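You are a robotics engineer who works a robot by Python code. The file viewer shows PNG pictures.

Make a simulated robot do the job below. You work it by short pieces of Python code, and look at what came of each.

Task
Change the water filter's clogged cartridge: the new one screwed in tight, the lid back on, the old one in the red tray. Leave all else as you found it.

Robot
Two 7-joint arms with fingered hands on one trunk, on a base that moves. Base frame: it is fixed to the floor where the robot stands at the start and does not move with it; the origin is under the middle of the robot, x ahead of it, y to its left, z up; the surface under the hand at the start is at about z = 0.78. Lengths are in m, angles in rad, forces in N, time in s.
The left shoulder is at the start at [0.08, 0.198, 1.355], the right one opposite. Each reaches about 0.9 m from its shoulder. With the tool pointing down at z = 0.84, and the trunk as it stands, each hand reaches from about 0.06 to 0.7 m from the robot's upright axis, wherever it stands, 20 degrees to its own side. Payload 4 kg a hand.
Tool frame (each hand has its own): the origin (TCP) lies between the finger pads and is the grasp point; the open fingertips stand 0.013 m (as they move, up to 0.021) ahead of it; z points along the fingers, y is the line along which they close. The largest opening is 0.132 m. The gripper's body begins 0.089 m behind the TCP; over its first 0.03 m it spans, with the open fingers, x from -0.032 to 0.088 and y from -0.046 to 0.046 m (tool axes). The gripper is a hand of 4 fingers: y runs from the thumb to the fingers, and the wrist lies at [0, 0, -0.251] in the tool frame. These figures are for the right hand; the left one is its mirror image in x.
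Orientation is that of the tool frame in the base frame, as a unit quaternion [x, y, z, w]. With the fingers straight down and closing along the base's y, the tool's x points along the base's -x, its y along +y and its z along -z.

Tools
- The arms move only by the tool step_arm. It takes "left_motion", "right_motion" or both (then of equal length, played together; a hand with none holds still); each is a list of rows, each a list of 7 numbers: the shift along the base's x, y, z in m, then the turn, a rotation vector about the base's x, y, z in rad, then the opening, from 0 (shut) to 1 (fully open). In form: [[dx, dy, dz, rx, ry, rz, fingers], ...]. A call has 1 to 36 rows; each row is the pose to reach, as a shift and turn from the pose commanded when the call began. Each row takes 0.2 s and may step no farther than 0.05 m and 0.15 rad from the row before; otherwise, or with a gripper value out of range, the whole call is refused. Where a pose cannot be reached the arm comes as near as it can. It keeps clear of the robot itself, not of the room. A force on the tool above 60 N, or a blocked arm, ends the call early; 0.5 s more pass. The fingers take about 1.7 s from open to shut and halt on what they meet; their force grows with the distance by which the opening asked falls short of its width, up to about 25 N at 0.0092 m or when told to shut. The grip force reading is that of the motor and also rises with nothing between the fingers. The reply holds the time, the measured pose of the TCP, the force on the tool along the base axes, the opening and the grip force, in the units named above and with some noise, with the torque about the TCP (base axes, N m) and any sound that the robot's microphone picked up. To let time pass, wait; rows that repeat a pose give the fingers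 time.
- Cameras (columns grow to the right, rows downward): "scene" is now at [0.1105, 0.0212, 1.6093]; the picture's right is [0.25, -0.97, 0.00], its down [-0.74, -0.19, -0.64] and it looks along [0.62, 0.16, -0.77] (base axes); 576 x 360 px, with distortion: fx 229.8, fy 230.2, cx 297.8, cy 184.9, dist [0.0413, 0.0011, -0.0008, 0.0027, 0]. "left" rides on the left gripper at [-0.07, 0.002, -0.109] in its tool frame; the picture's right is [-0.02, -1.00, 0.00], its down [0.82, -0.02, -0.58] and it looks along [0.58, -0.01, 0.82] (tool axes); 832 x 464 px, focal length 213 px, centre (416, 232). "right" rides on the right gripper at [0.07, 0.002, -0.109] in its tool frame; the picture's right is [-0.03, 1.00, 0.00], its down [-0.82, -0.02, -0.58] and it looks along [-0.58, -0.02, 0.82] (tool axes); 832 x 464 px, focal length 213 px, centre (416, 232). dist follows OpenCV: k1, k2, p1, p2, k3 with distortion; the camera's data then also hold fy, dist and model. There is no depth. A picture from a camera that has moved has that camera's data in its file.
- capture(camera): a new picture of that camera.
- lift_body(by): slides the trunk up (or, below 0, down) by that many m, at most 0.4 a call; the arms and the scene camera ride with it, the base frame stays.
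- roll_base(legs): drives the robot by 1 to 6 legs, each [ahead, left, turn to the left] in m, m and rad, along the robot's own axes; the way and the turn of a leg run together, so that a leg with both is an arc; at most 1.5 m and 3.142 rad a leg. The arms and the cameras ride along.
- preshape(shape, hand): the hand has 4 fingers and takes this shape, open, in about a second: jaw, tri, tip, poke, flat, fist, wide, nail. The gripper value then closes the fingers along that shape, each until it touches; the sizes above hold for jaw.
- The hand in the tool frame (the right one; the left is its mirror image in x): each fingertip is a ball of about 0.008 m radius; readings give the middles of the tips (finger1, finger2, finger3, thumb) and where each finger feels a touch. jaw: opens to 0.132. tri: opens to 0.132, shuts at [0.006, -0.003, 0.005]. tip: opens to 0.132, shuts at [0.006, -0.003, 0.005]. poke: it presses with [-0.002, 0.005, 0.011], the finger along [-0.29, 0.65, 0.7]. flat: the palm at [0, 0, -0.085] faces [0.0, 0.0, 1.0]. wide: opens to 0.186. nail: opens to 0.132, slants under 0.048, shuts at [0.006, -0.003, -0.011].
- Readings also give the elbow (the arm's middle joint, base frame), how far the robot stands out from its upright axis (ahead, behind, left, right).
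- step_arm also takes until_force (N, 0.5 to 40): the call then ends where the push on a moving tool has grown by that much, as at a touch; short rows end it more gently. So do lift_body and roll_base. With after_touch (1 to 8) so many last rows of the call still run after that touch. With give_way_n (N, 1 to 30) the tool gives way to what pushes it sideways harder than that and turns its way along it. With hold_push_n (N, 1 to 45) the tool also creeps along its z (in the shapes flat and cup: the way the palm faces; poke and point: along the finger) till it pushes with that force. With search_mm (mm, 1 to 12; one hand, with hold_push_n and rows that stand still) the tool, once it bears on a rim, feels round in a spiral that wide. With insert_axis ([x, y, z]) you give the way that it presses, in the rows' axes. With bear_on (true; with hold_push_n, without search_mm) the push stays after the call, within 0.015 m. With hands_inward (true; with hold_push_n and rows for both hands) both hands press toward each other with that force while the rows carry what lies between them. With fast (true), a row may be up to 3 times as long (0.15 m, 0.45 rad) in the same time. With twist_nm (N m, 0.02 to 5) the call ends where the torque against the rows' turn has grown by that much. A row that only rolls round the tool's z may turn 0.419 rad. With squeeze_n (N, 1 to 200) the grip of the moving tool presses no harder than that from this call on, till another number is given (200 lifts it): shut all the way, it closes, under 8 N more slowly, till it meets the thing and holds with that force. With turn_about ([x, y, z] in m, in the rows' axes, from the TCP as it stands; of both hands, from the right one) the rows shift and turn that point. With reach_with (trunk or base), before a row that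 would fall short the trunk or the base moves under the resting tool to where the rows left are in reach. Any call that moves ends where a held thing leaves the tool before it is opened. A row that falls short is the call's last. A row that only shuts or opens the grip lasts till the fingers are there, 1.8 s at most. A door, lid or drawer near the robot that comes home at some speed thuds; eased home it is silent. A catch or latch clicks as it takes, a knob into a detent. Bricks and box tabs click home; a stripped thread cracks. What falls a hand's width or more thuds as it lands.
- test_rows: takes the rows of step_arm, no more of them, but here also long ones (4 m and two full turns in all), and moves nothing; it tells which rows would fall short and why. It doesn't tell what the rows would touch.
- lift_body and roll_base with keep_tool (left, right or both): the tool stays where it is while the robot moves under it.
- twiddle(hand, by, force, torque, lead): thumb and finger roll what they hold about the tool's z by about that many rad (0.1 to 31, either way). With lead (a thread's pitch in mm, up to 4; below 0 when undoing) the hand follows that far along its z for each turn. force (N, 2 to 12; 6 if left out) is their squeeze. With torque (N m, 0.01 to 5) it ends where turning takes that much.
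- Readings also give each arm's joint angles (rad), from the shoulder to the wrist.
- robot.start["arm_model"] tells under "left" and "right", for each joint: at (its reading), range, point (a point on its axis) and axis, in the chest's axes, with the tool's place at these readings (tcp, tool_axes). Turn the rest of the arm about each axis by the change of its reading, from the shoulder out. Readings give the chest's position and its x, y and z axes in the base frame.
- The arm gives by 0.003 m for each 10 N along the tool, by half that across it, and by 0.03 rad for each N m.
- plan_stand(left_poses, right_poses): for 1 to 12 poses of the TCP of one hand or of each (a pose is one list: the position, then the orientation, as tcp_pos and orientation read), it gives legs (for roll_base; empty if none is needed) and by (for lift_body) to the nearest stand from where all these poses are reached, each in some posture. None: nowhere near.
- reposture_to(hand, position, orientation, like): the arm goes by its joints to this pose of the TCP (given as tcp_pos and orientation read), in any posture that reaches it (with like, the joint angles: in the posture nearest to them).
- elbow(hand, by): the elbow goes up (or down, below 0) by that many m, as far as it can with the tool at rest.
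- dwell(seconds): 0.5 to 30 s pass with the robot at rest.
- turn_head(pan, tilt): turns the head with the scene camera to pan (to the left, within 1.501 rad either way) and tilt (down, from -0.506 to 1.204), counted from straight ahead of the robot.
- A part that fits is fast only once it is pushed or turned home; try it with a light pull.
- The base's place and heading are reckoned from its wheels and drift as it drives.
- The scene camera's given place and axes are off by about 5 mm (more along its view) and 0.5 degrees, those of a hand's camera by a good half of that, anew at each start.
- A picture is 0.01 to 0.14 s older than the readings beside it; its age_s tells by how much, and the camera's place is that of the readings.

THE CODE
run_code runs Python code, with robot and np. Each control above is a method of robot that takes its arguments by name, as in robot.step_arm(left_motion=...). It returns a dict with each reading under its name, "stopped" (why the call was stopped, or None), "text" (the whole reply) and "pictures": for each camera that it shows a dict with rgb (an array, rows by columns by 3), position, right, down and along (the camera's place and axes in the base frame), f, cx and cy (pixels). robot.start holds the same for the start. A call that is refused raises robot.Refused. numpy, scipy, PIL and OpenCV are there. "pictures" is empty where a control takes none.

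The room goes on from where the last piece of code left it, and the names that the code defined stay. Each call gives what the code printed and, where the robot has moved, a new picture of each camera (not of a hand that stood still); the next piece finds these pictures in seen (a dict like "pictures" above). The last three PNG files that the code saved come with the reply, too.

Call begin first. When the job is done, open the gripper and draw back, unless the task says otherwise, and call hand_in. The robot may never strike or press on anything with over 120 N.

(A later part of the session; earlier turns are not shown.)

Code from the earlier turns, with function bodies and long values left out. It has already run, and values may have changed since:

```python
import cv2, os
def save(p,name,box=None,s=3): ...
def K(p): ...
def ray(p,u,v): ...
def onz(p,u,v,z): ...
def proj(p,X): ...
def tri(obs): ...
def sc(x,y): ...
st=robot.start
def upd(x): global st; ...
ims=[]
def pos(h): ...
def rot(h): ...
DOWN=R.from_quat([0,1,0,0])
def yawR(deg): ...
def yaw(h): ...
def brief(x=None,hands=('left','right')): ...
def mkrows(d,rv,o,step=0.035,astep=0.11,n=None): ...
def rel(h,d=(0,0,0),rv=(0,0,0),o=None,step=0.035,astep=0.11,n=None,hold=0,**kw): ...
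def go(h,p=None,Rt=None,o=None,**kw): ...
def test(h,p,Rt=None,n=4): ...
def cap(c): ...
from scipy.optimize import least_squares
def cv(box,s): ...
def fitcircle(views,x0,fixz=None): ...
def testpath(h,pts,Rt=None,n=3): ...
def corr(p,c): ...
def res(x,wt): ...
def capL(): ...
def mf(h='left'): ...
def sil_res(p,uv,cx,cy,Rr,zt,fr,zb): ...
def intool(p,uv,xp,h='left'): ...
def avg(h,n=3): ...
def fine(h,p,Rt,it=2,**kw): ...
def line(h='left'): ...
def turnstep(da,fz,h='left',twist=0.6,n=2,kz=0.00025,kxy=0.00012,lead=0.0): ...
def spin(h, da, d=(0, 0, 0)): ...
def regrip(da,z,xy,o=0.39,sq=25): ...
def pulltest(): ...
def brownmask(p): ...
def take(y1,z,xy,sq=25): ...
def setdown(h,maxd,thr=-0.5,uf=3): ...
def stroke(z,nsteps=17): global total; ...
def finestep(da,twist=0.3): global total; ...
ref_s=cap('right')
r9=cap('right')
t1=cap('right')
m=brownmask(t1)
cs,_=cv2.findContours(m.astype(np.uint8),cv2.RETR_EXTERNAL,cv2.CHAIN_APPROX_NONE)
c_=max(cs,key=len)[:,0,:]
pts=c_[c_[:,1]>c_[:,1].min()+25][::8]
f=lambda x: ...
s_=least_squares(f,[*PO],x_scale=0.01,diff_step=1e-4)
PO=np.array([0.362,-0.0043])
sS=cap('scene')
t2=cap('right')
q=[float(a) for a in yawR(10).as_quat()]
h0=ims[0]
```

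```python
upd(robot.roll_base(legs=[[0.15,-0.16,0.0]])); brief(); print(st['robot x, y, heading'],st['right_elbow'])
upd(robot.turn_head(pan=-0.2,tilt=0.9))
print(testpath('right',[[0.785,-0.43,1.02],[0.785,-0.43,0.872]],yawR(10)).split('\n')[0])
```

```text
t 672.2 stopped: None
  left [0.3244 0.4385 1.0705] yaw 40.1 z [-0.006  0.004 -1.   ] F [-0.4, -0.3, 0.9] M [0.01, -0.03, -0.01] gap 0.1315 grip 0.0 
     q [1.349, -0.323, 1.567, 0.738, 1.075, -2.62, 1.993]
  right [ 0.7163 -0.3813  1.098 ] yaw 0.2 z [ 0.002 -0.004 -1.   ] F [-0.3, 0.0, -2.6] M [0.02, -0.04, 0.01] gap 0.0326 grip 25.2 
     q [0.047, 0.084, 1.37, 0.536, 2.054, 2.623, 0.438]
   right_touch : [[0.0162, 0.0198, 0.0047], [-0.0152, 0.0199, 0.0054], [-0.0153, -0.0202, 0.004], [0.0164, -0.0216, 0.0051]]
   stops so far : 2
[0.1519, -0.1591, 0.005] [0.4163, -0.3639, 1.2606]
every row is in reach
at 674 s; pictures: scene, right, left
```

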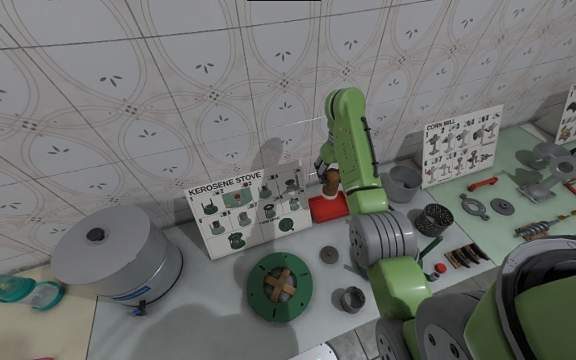

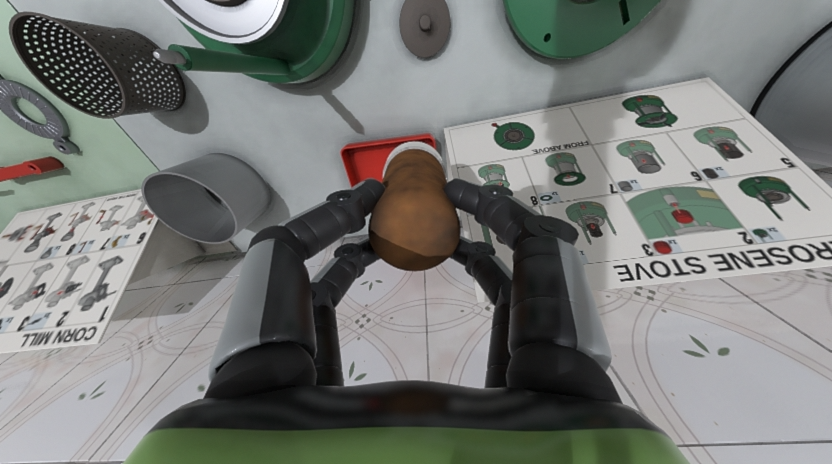

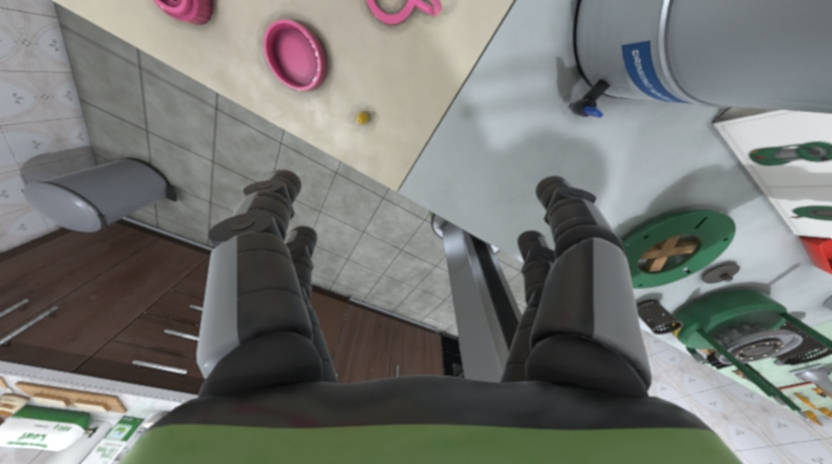

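```python
t3=cap('right'); s3=cap('scene')
print([onz(t3,*q,0.808) for q in [(342,146),(435,134)]], 'poster bottom',onz(t3,443,128,0.782))
save(t3,'a.png',(320,100,520,320),5); save(s3,'b.png',(270,140,400,250),8)
```

```text
[array([ 0.7381, -0.5119,  0.808 ]), array([ 0.722 , -0.3461,  0.808 ])] poster bottom [ 0.7172 -0.3299  0.782 ]
at 674 s; pictures: a.png, b.png
```

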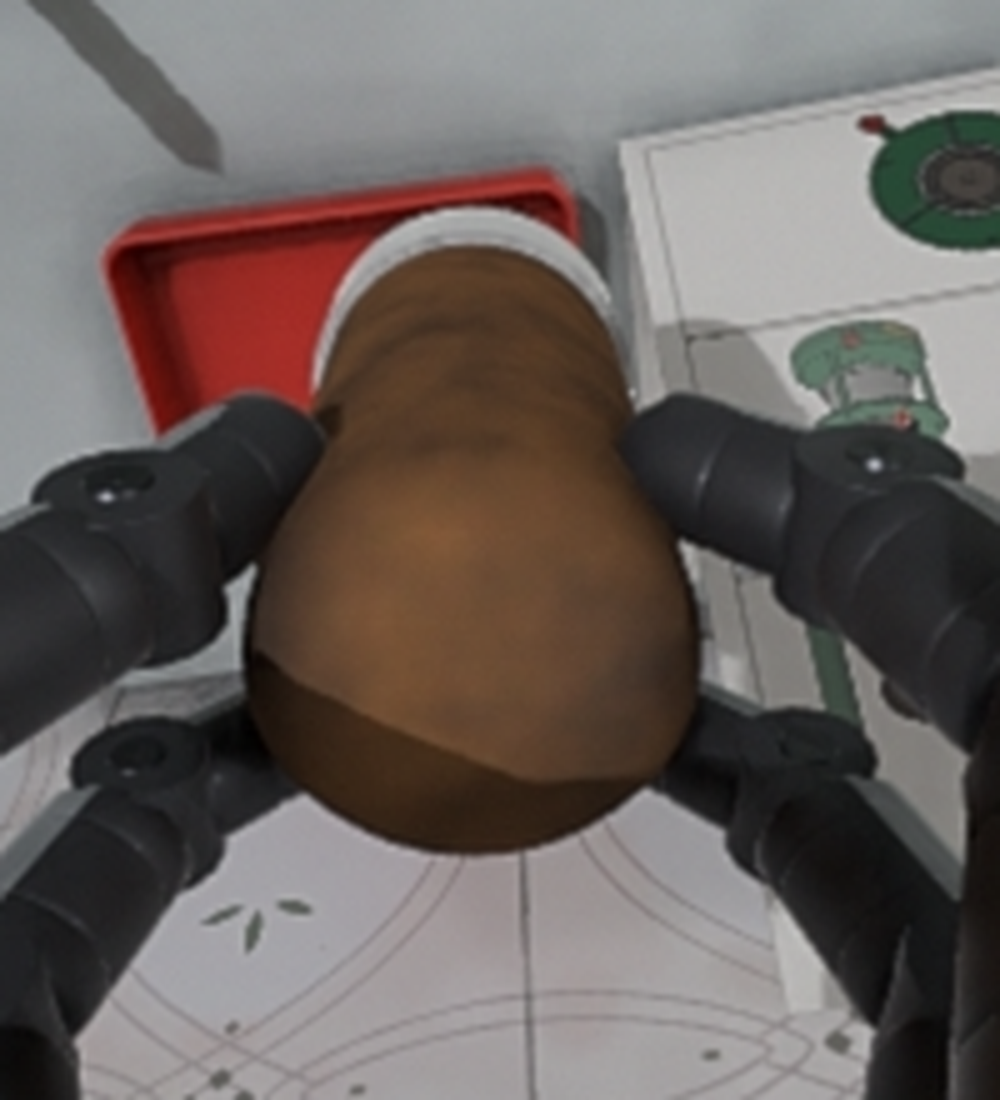

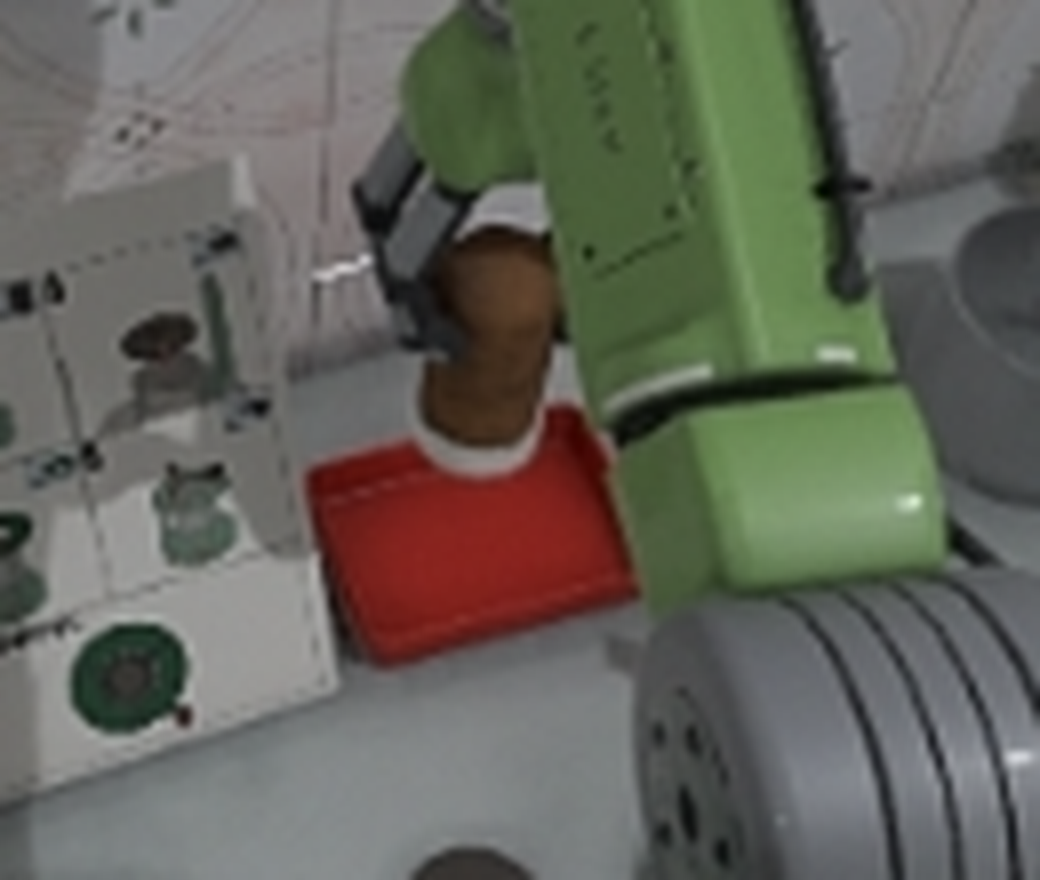

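```python
TC=np.array([0.789,-0.431]); Rt_=yawR(6)
go('right',[0.775,-0.435,1.08],Rt_,step=0.02); line('right')
upd(robot.lift_body(by=-0.07)); line('right'); print(st['right_elbow'])
go('right',[*TC,0.93],Rt_,step=0.005,until_force=3); line('right'); print(st['right_elbow'],st['right_joint angles'])
t4=cap('right'); save(t4,'a.png',(280,60,560,280),4); save(cap('scene'),'b.png',(270,140,400,260),8)
```

```text
[ 0.7732 -0.4371  1.081 ] yaw 6.0 F [-0.4, 0.6, -2.5] M [0.02, 0.0, -0.01] gap 0.0328 g 25.1  []
[ 0.7728 -0.4358  1.0103] yaw 6.0 F [-0.1, -0.1, -2.6] M [-0.01, 0.04, -0.02] gap 0.0326 g 24.5  []
[0.4717, -0.3897, 1.2036]
[ 0.7896 -0.4317  0.93  ] yaw 6.0 F [-0.6, 0.5, -2.3] M [-0.03, 0.0, 0.01] gap 0.0327 g 24.7  []
[0.4847, -0.3911, 1.1686] [0.136, 0.513, 0.677, 0.539, 2.396, 2.149, 0.59]
at 681 s; pictures: scene, right, left, a.png, b.png
```

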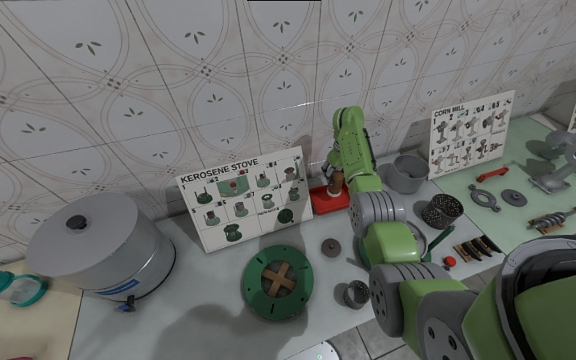

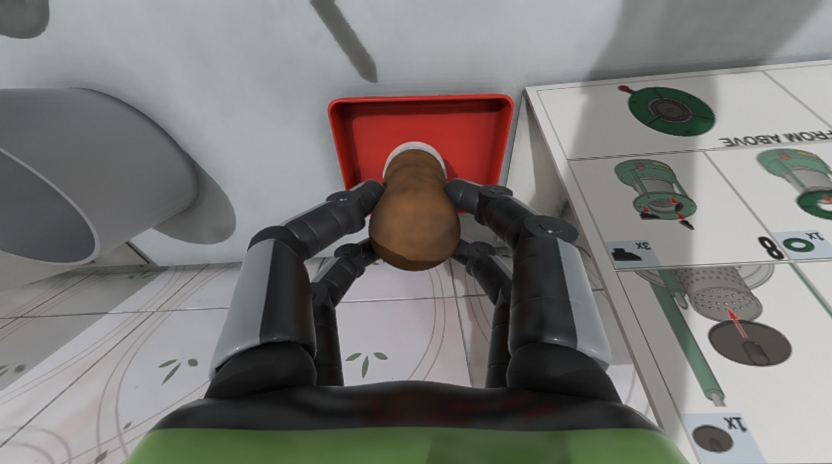

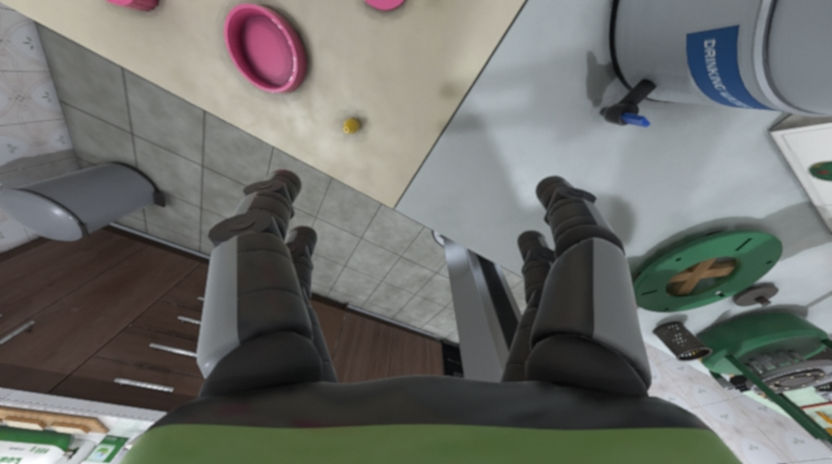

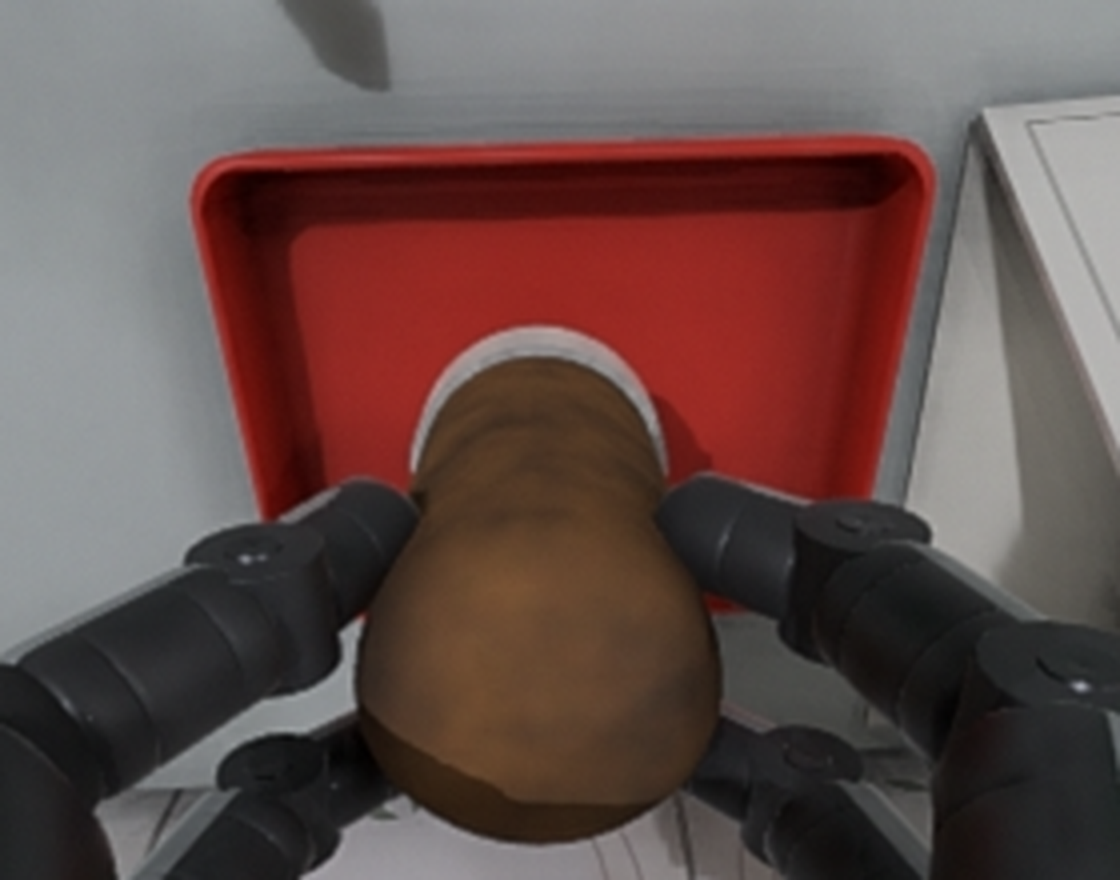

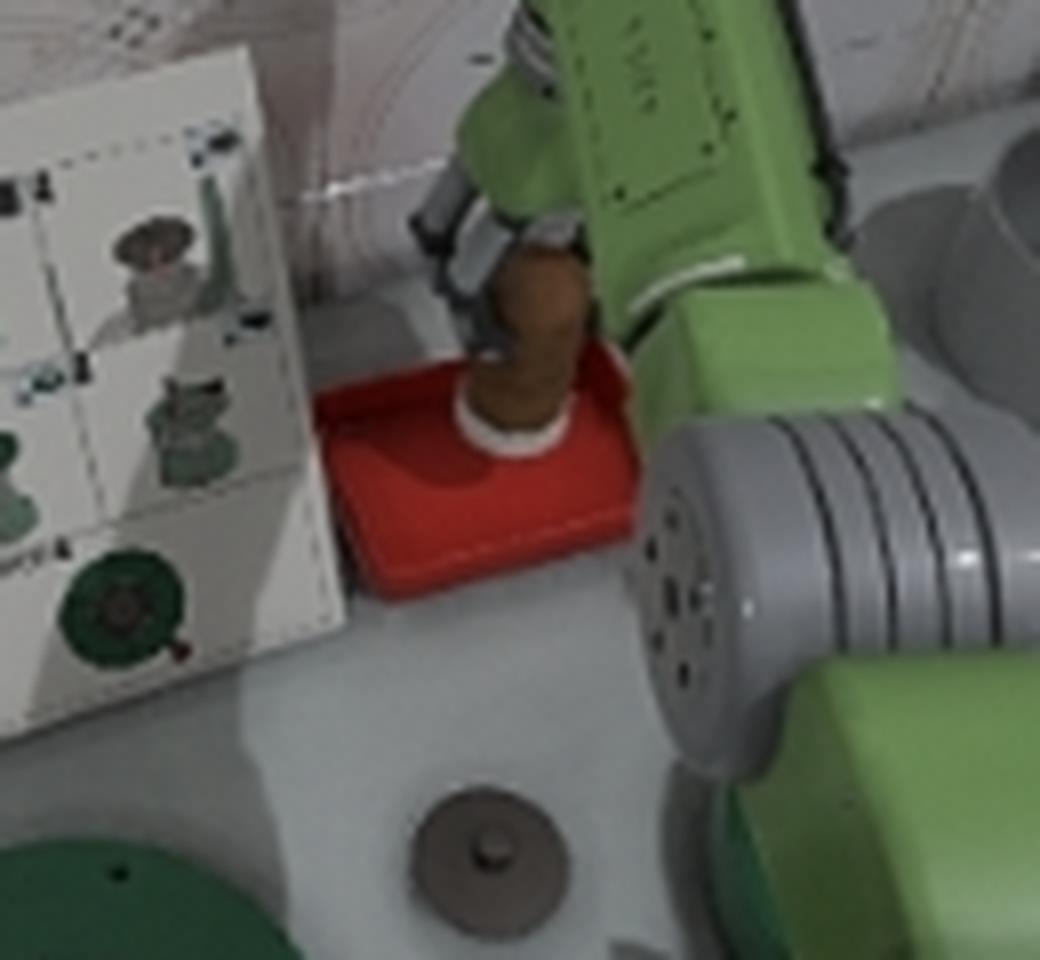

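```python
setdown('right',0.064,thr=-0.6); print(st['right_elbow'])
```

```text
[ 0.7911 -0.4306  0.8732] yaw 6.0 F [-0.8, 0.6, -2.0] M [0.01, 0.07, 0.0] gap 0.0327 g 25.0 stopped in row 16 (right hand): the force on the tool changed by as much as was asked; the commanded pose now lies on the row's line, as far along as the tool got []
[ 0.7907 -0.4306  0.8734] yaw 6.0 F [0.0, 0.16, -2.34] M [0.03, 0.01, -0.01] gap 0.0327 g 25.0  []
[ 0.7908 -0.4307  0.8732] yaw 6.0 F [0.22, 0.28, 0.53] M [0.04, 0.07, 0.0] gap 0.0327 g 25.1  []
[0.4872, -0.3901, 1.1529]
at 687 s; pictures: scene, right
```

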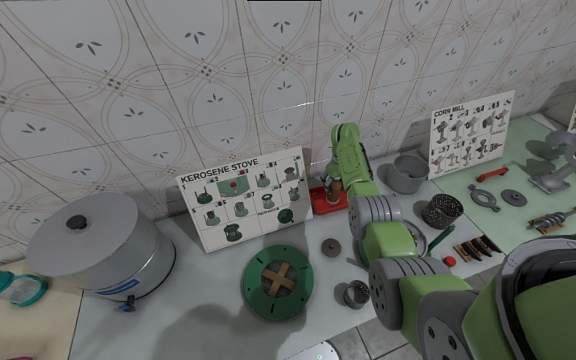

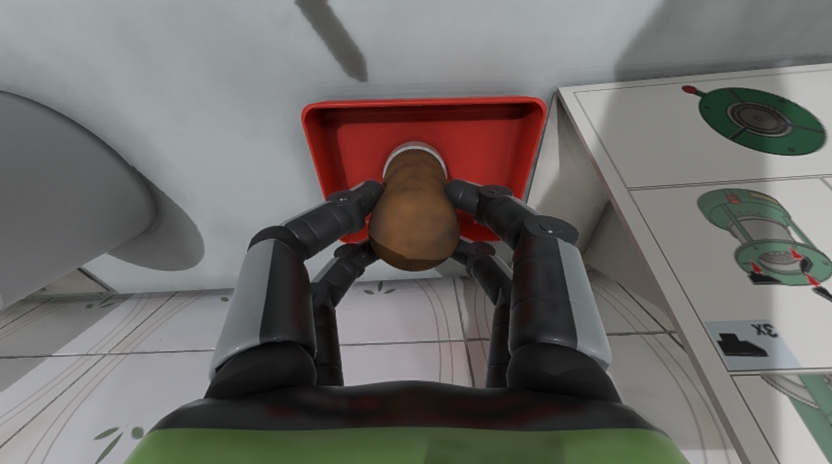

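```python
rel('right',o=0.47,hold=2); line('right')
rel('right',[0,0,0.06],step=0.01); line('right')
t5=cap('right'); save(t5,'a.png',(280,60,560,280),4)
rel('right',[-0.01,0,0.07],step=0.025); line('right')
upd(robot.lift_body(by=0.06)); 
go('right',[0.66,-0.40,1.11],DOWN,o=1.0,hold=4); line('right')
upd(robot.roll_base(legs=[[-0.15,0.16,0.0]])); brief(); print(st['robot x, y, heading'])
upd(robot.turn_head(pan=0.1,tilt=0.87))
fs=cap('scene'); save(fs,'b.png',(100,100,576,360),3)
```

```text
[ 0.7898 -0.4336  0.8728] yaw 6.0 F [0.35, 0.18, 0.5] M [-0.02, 0.04, 0.0] gap 0.0626 g 0.1  []
[ 0.7893 -0.4328  0.9324] yaw 6.0 F [-0.1, -0.2, -1.0] M [-0.02, 0.03, 0.01] gap 0.0626 g 0.1  []
[ 0.7799 -0.4325  1.0044] yaw 6.0 F [0.6, -0.1, 0.0] M [-0.03, -0.03, 0.0] gap 0.0626 g 0.0  []
[ 0.6609 -0.3993  1.1117] yaw 0.3 F [-0.32, 0.23, -0.25] M [0.01, 0.03, 0.0] gap 0.1305 g 0.2  []
t 697.7 stopped: None
  left [0.1742 0.5992 1.0588] yaw 39.9 z [-0.004  0.001 -1.   ] F [-0.3, 0.3, 0.2] M [-0.02, 0.0, 0.01] gap 0.1315 grip 0.0 
     q [1.347, -0.323, 1.531, 0.766, 1.056, -2.595, 1.976]
  right [ 0.5122 -0.2404  1.1122] yaw -0.0 z [ 0.004  0.    -1.   ] F [0.8, 0.5, 0.4] M [-0.03, 0.03, 0.03] gap 0.1305 grip 0.0 
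     q [0.105, -0.188, 1.607, 0.623, 1.923, 2.786, 0.243]
   stops so far : 2
[0.0047, -0.0065, -0.001]
at 699 s; pictures: scene, right, left, a.png, b.png
```

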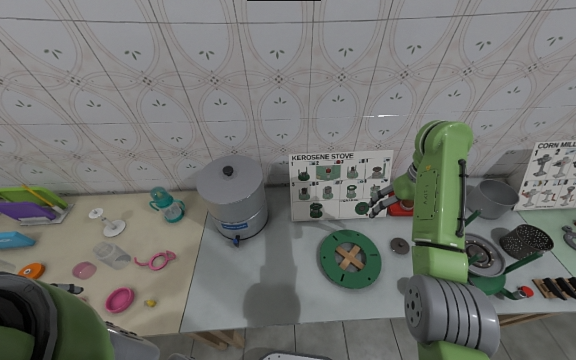

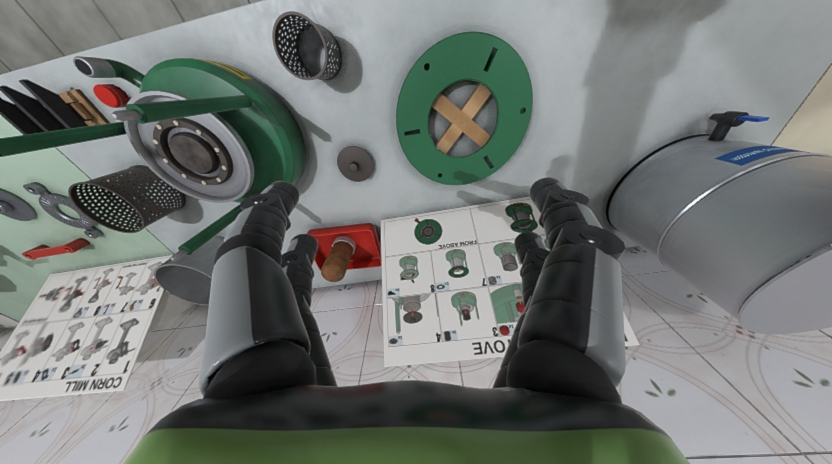

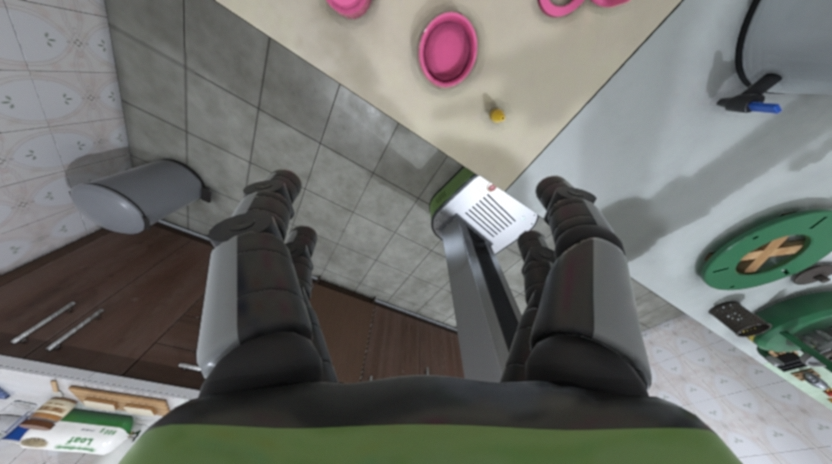

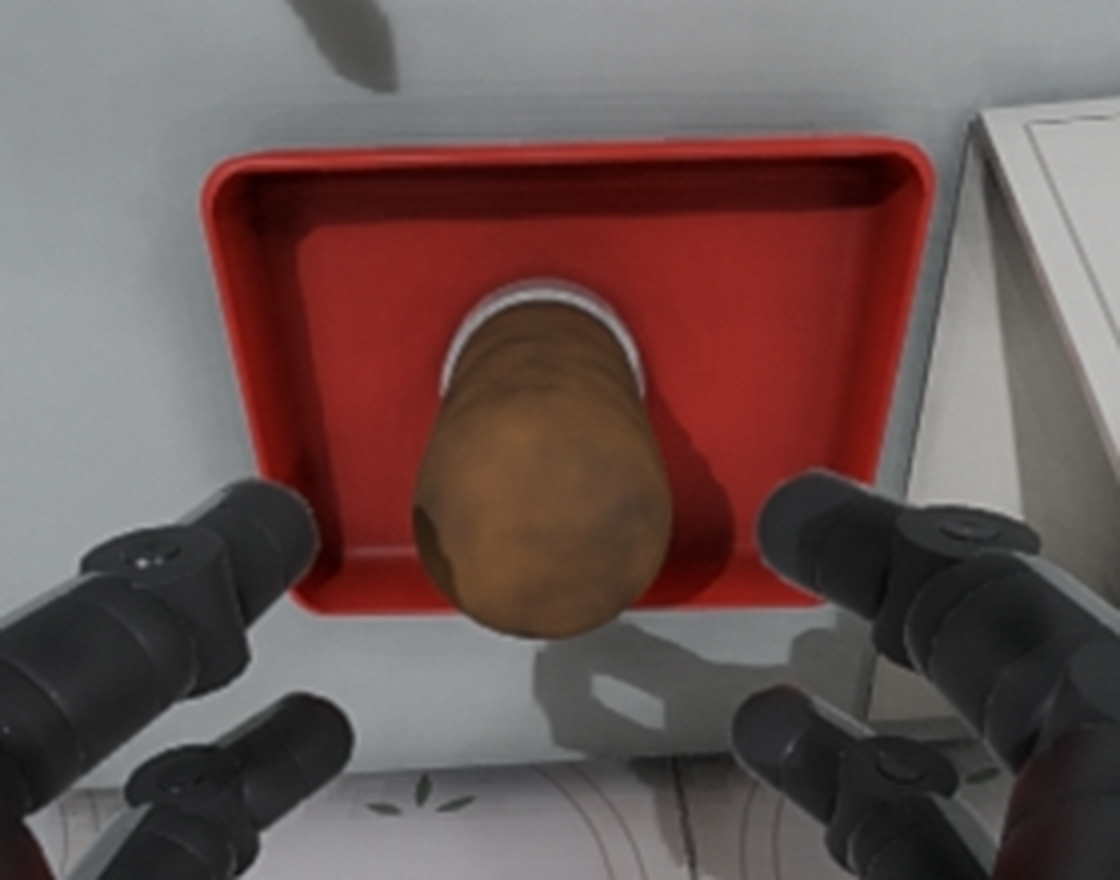

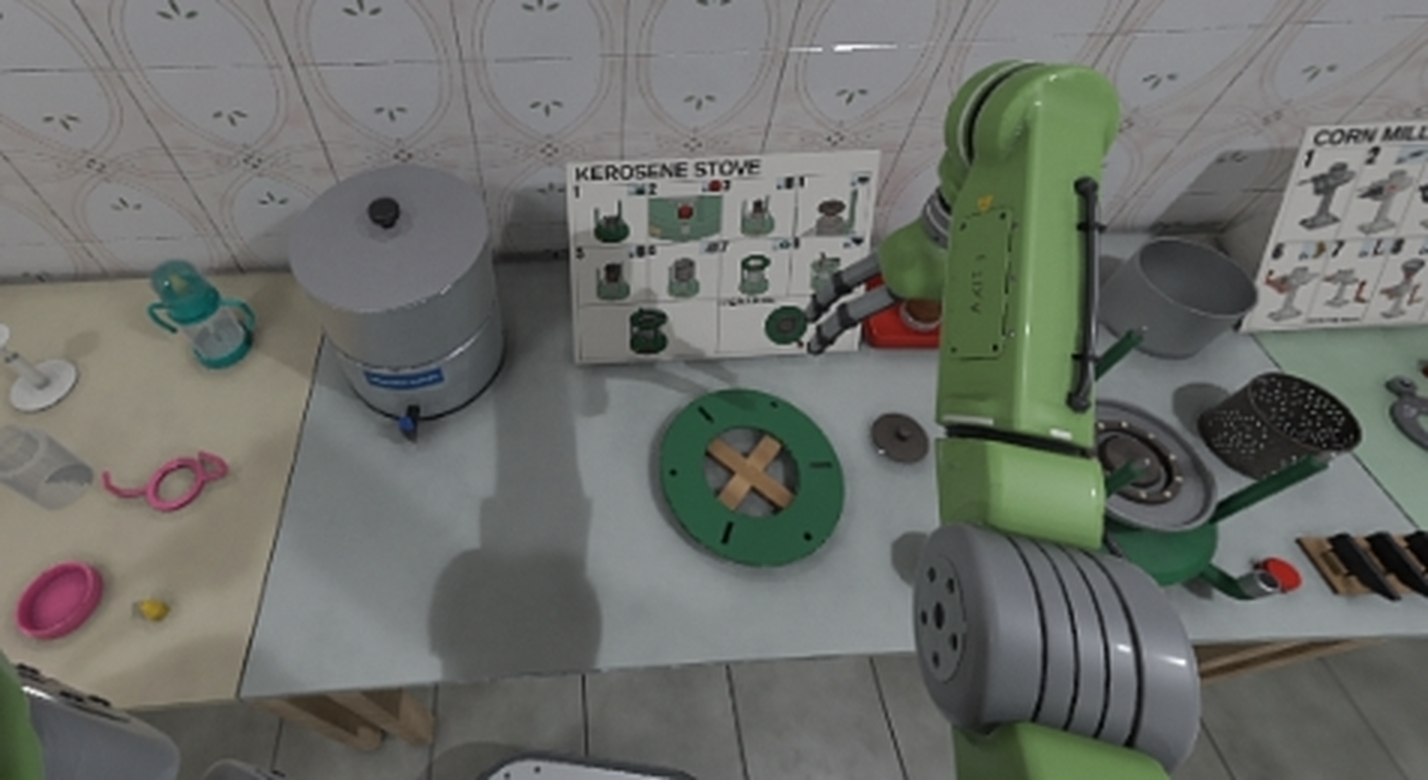

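Request:
hand_in()

```text
Handed in.
```

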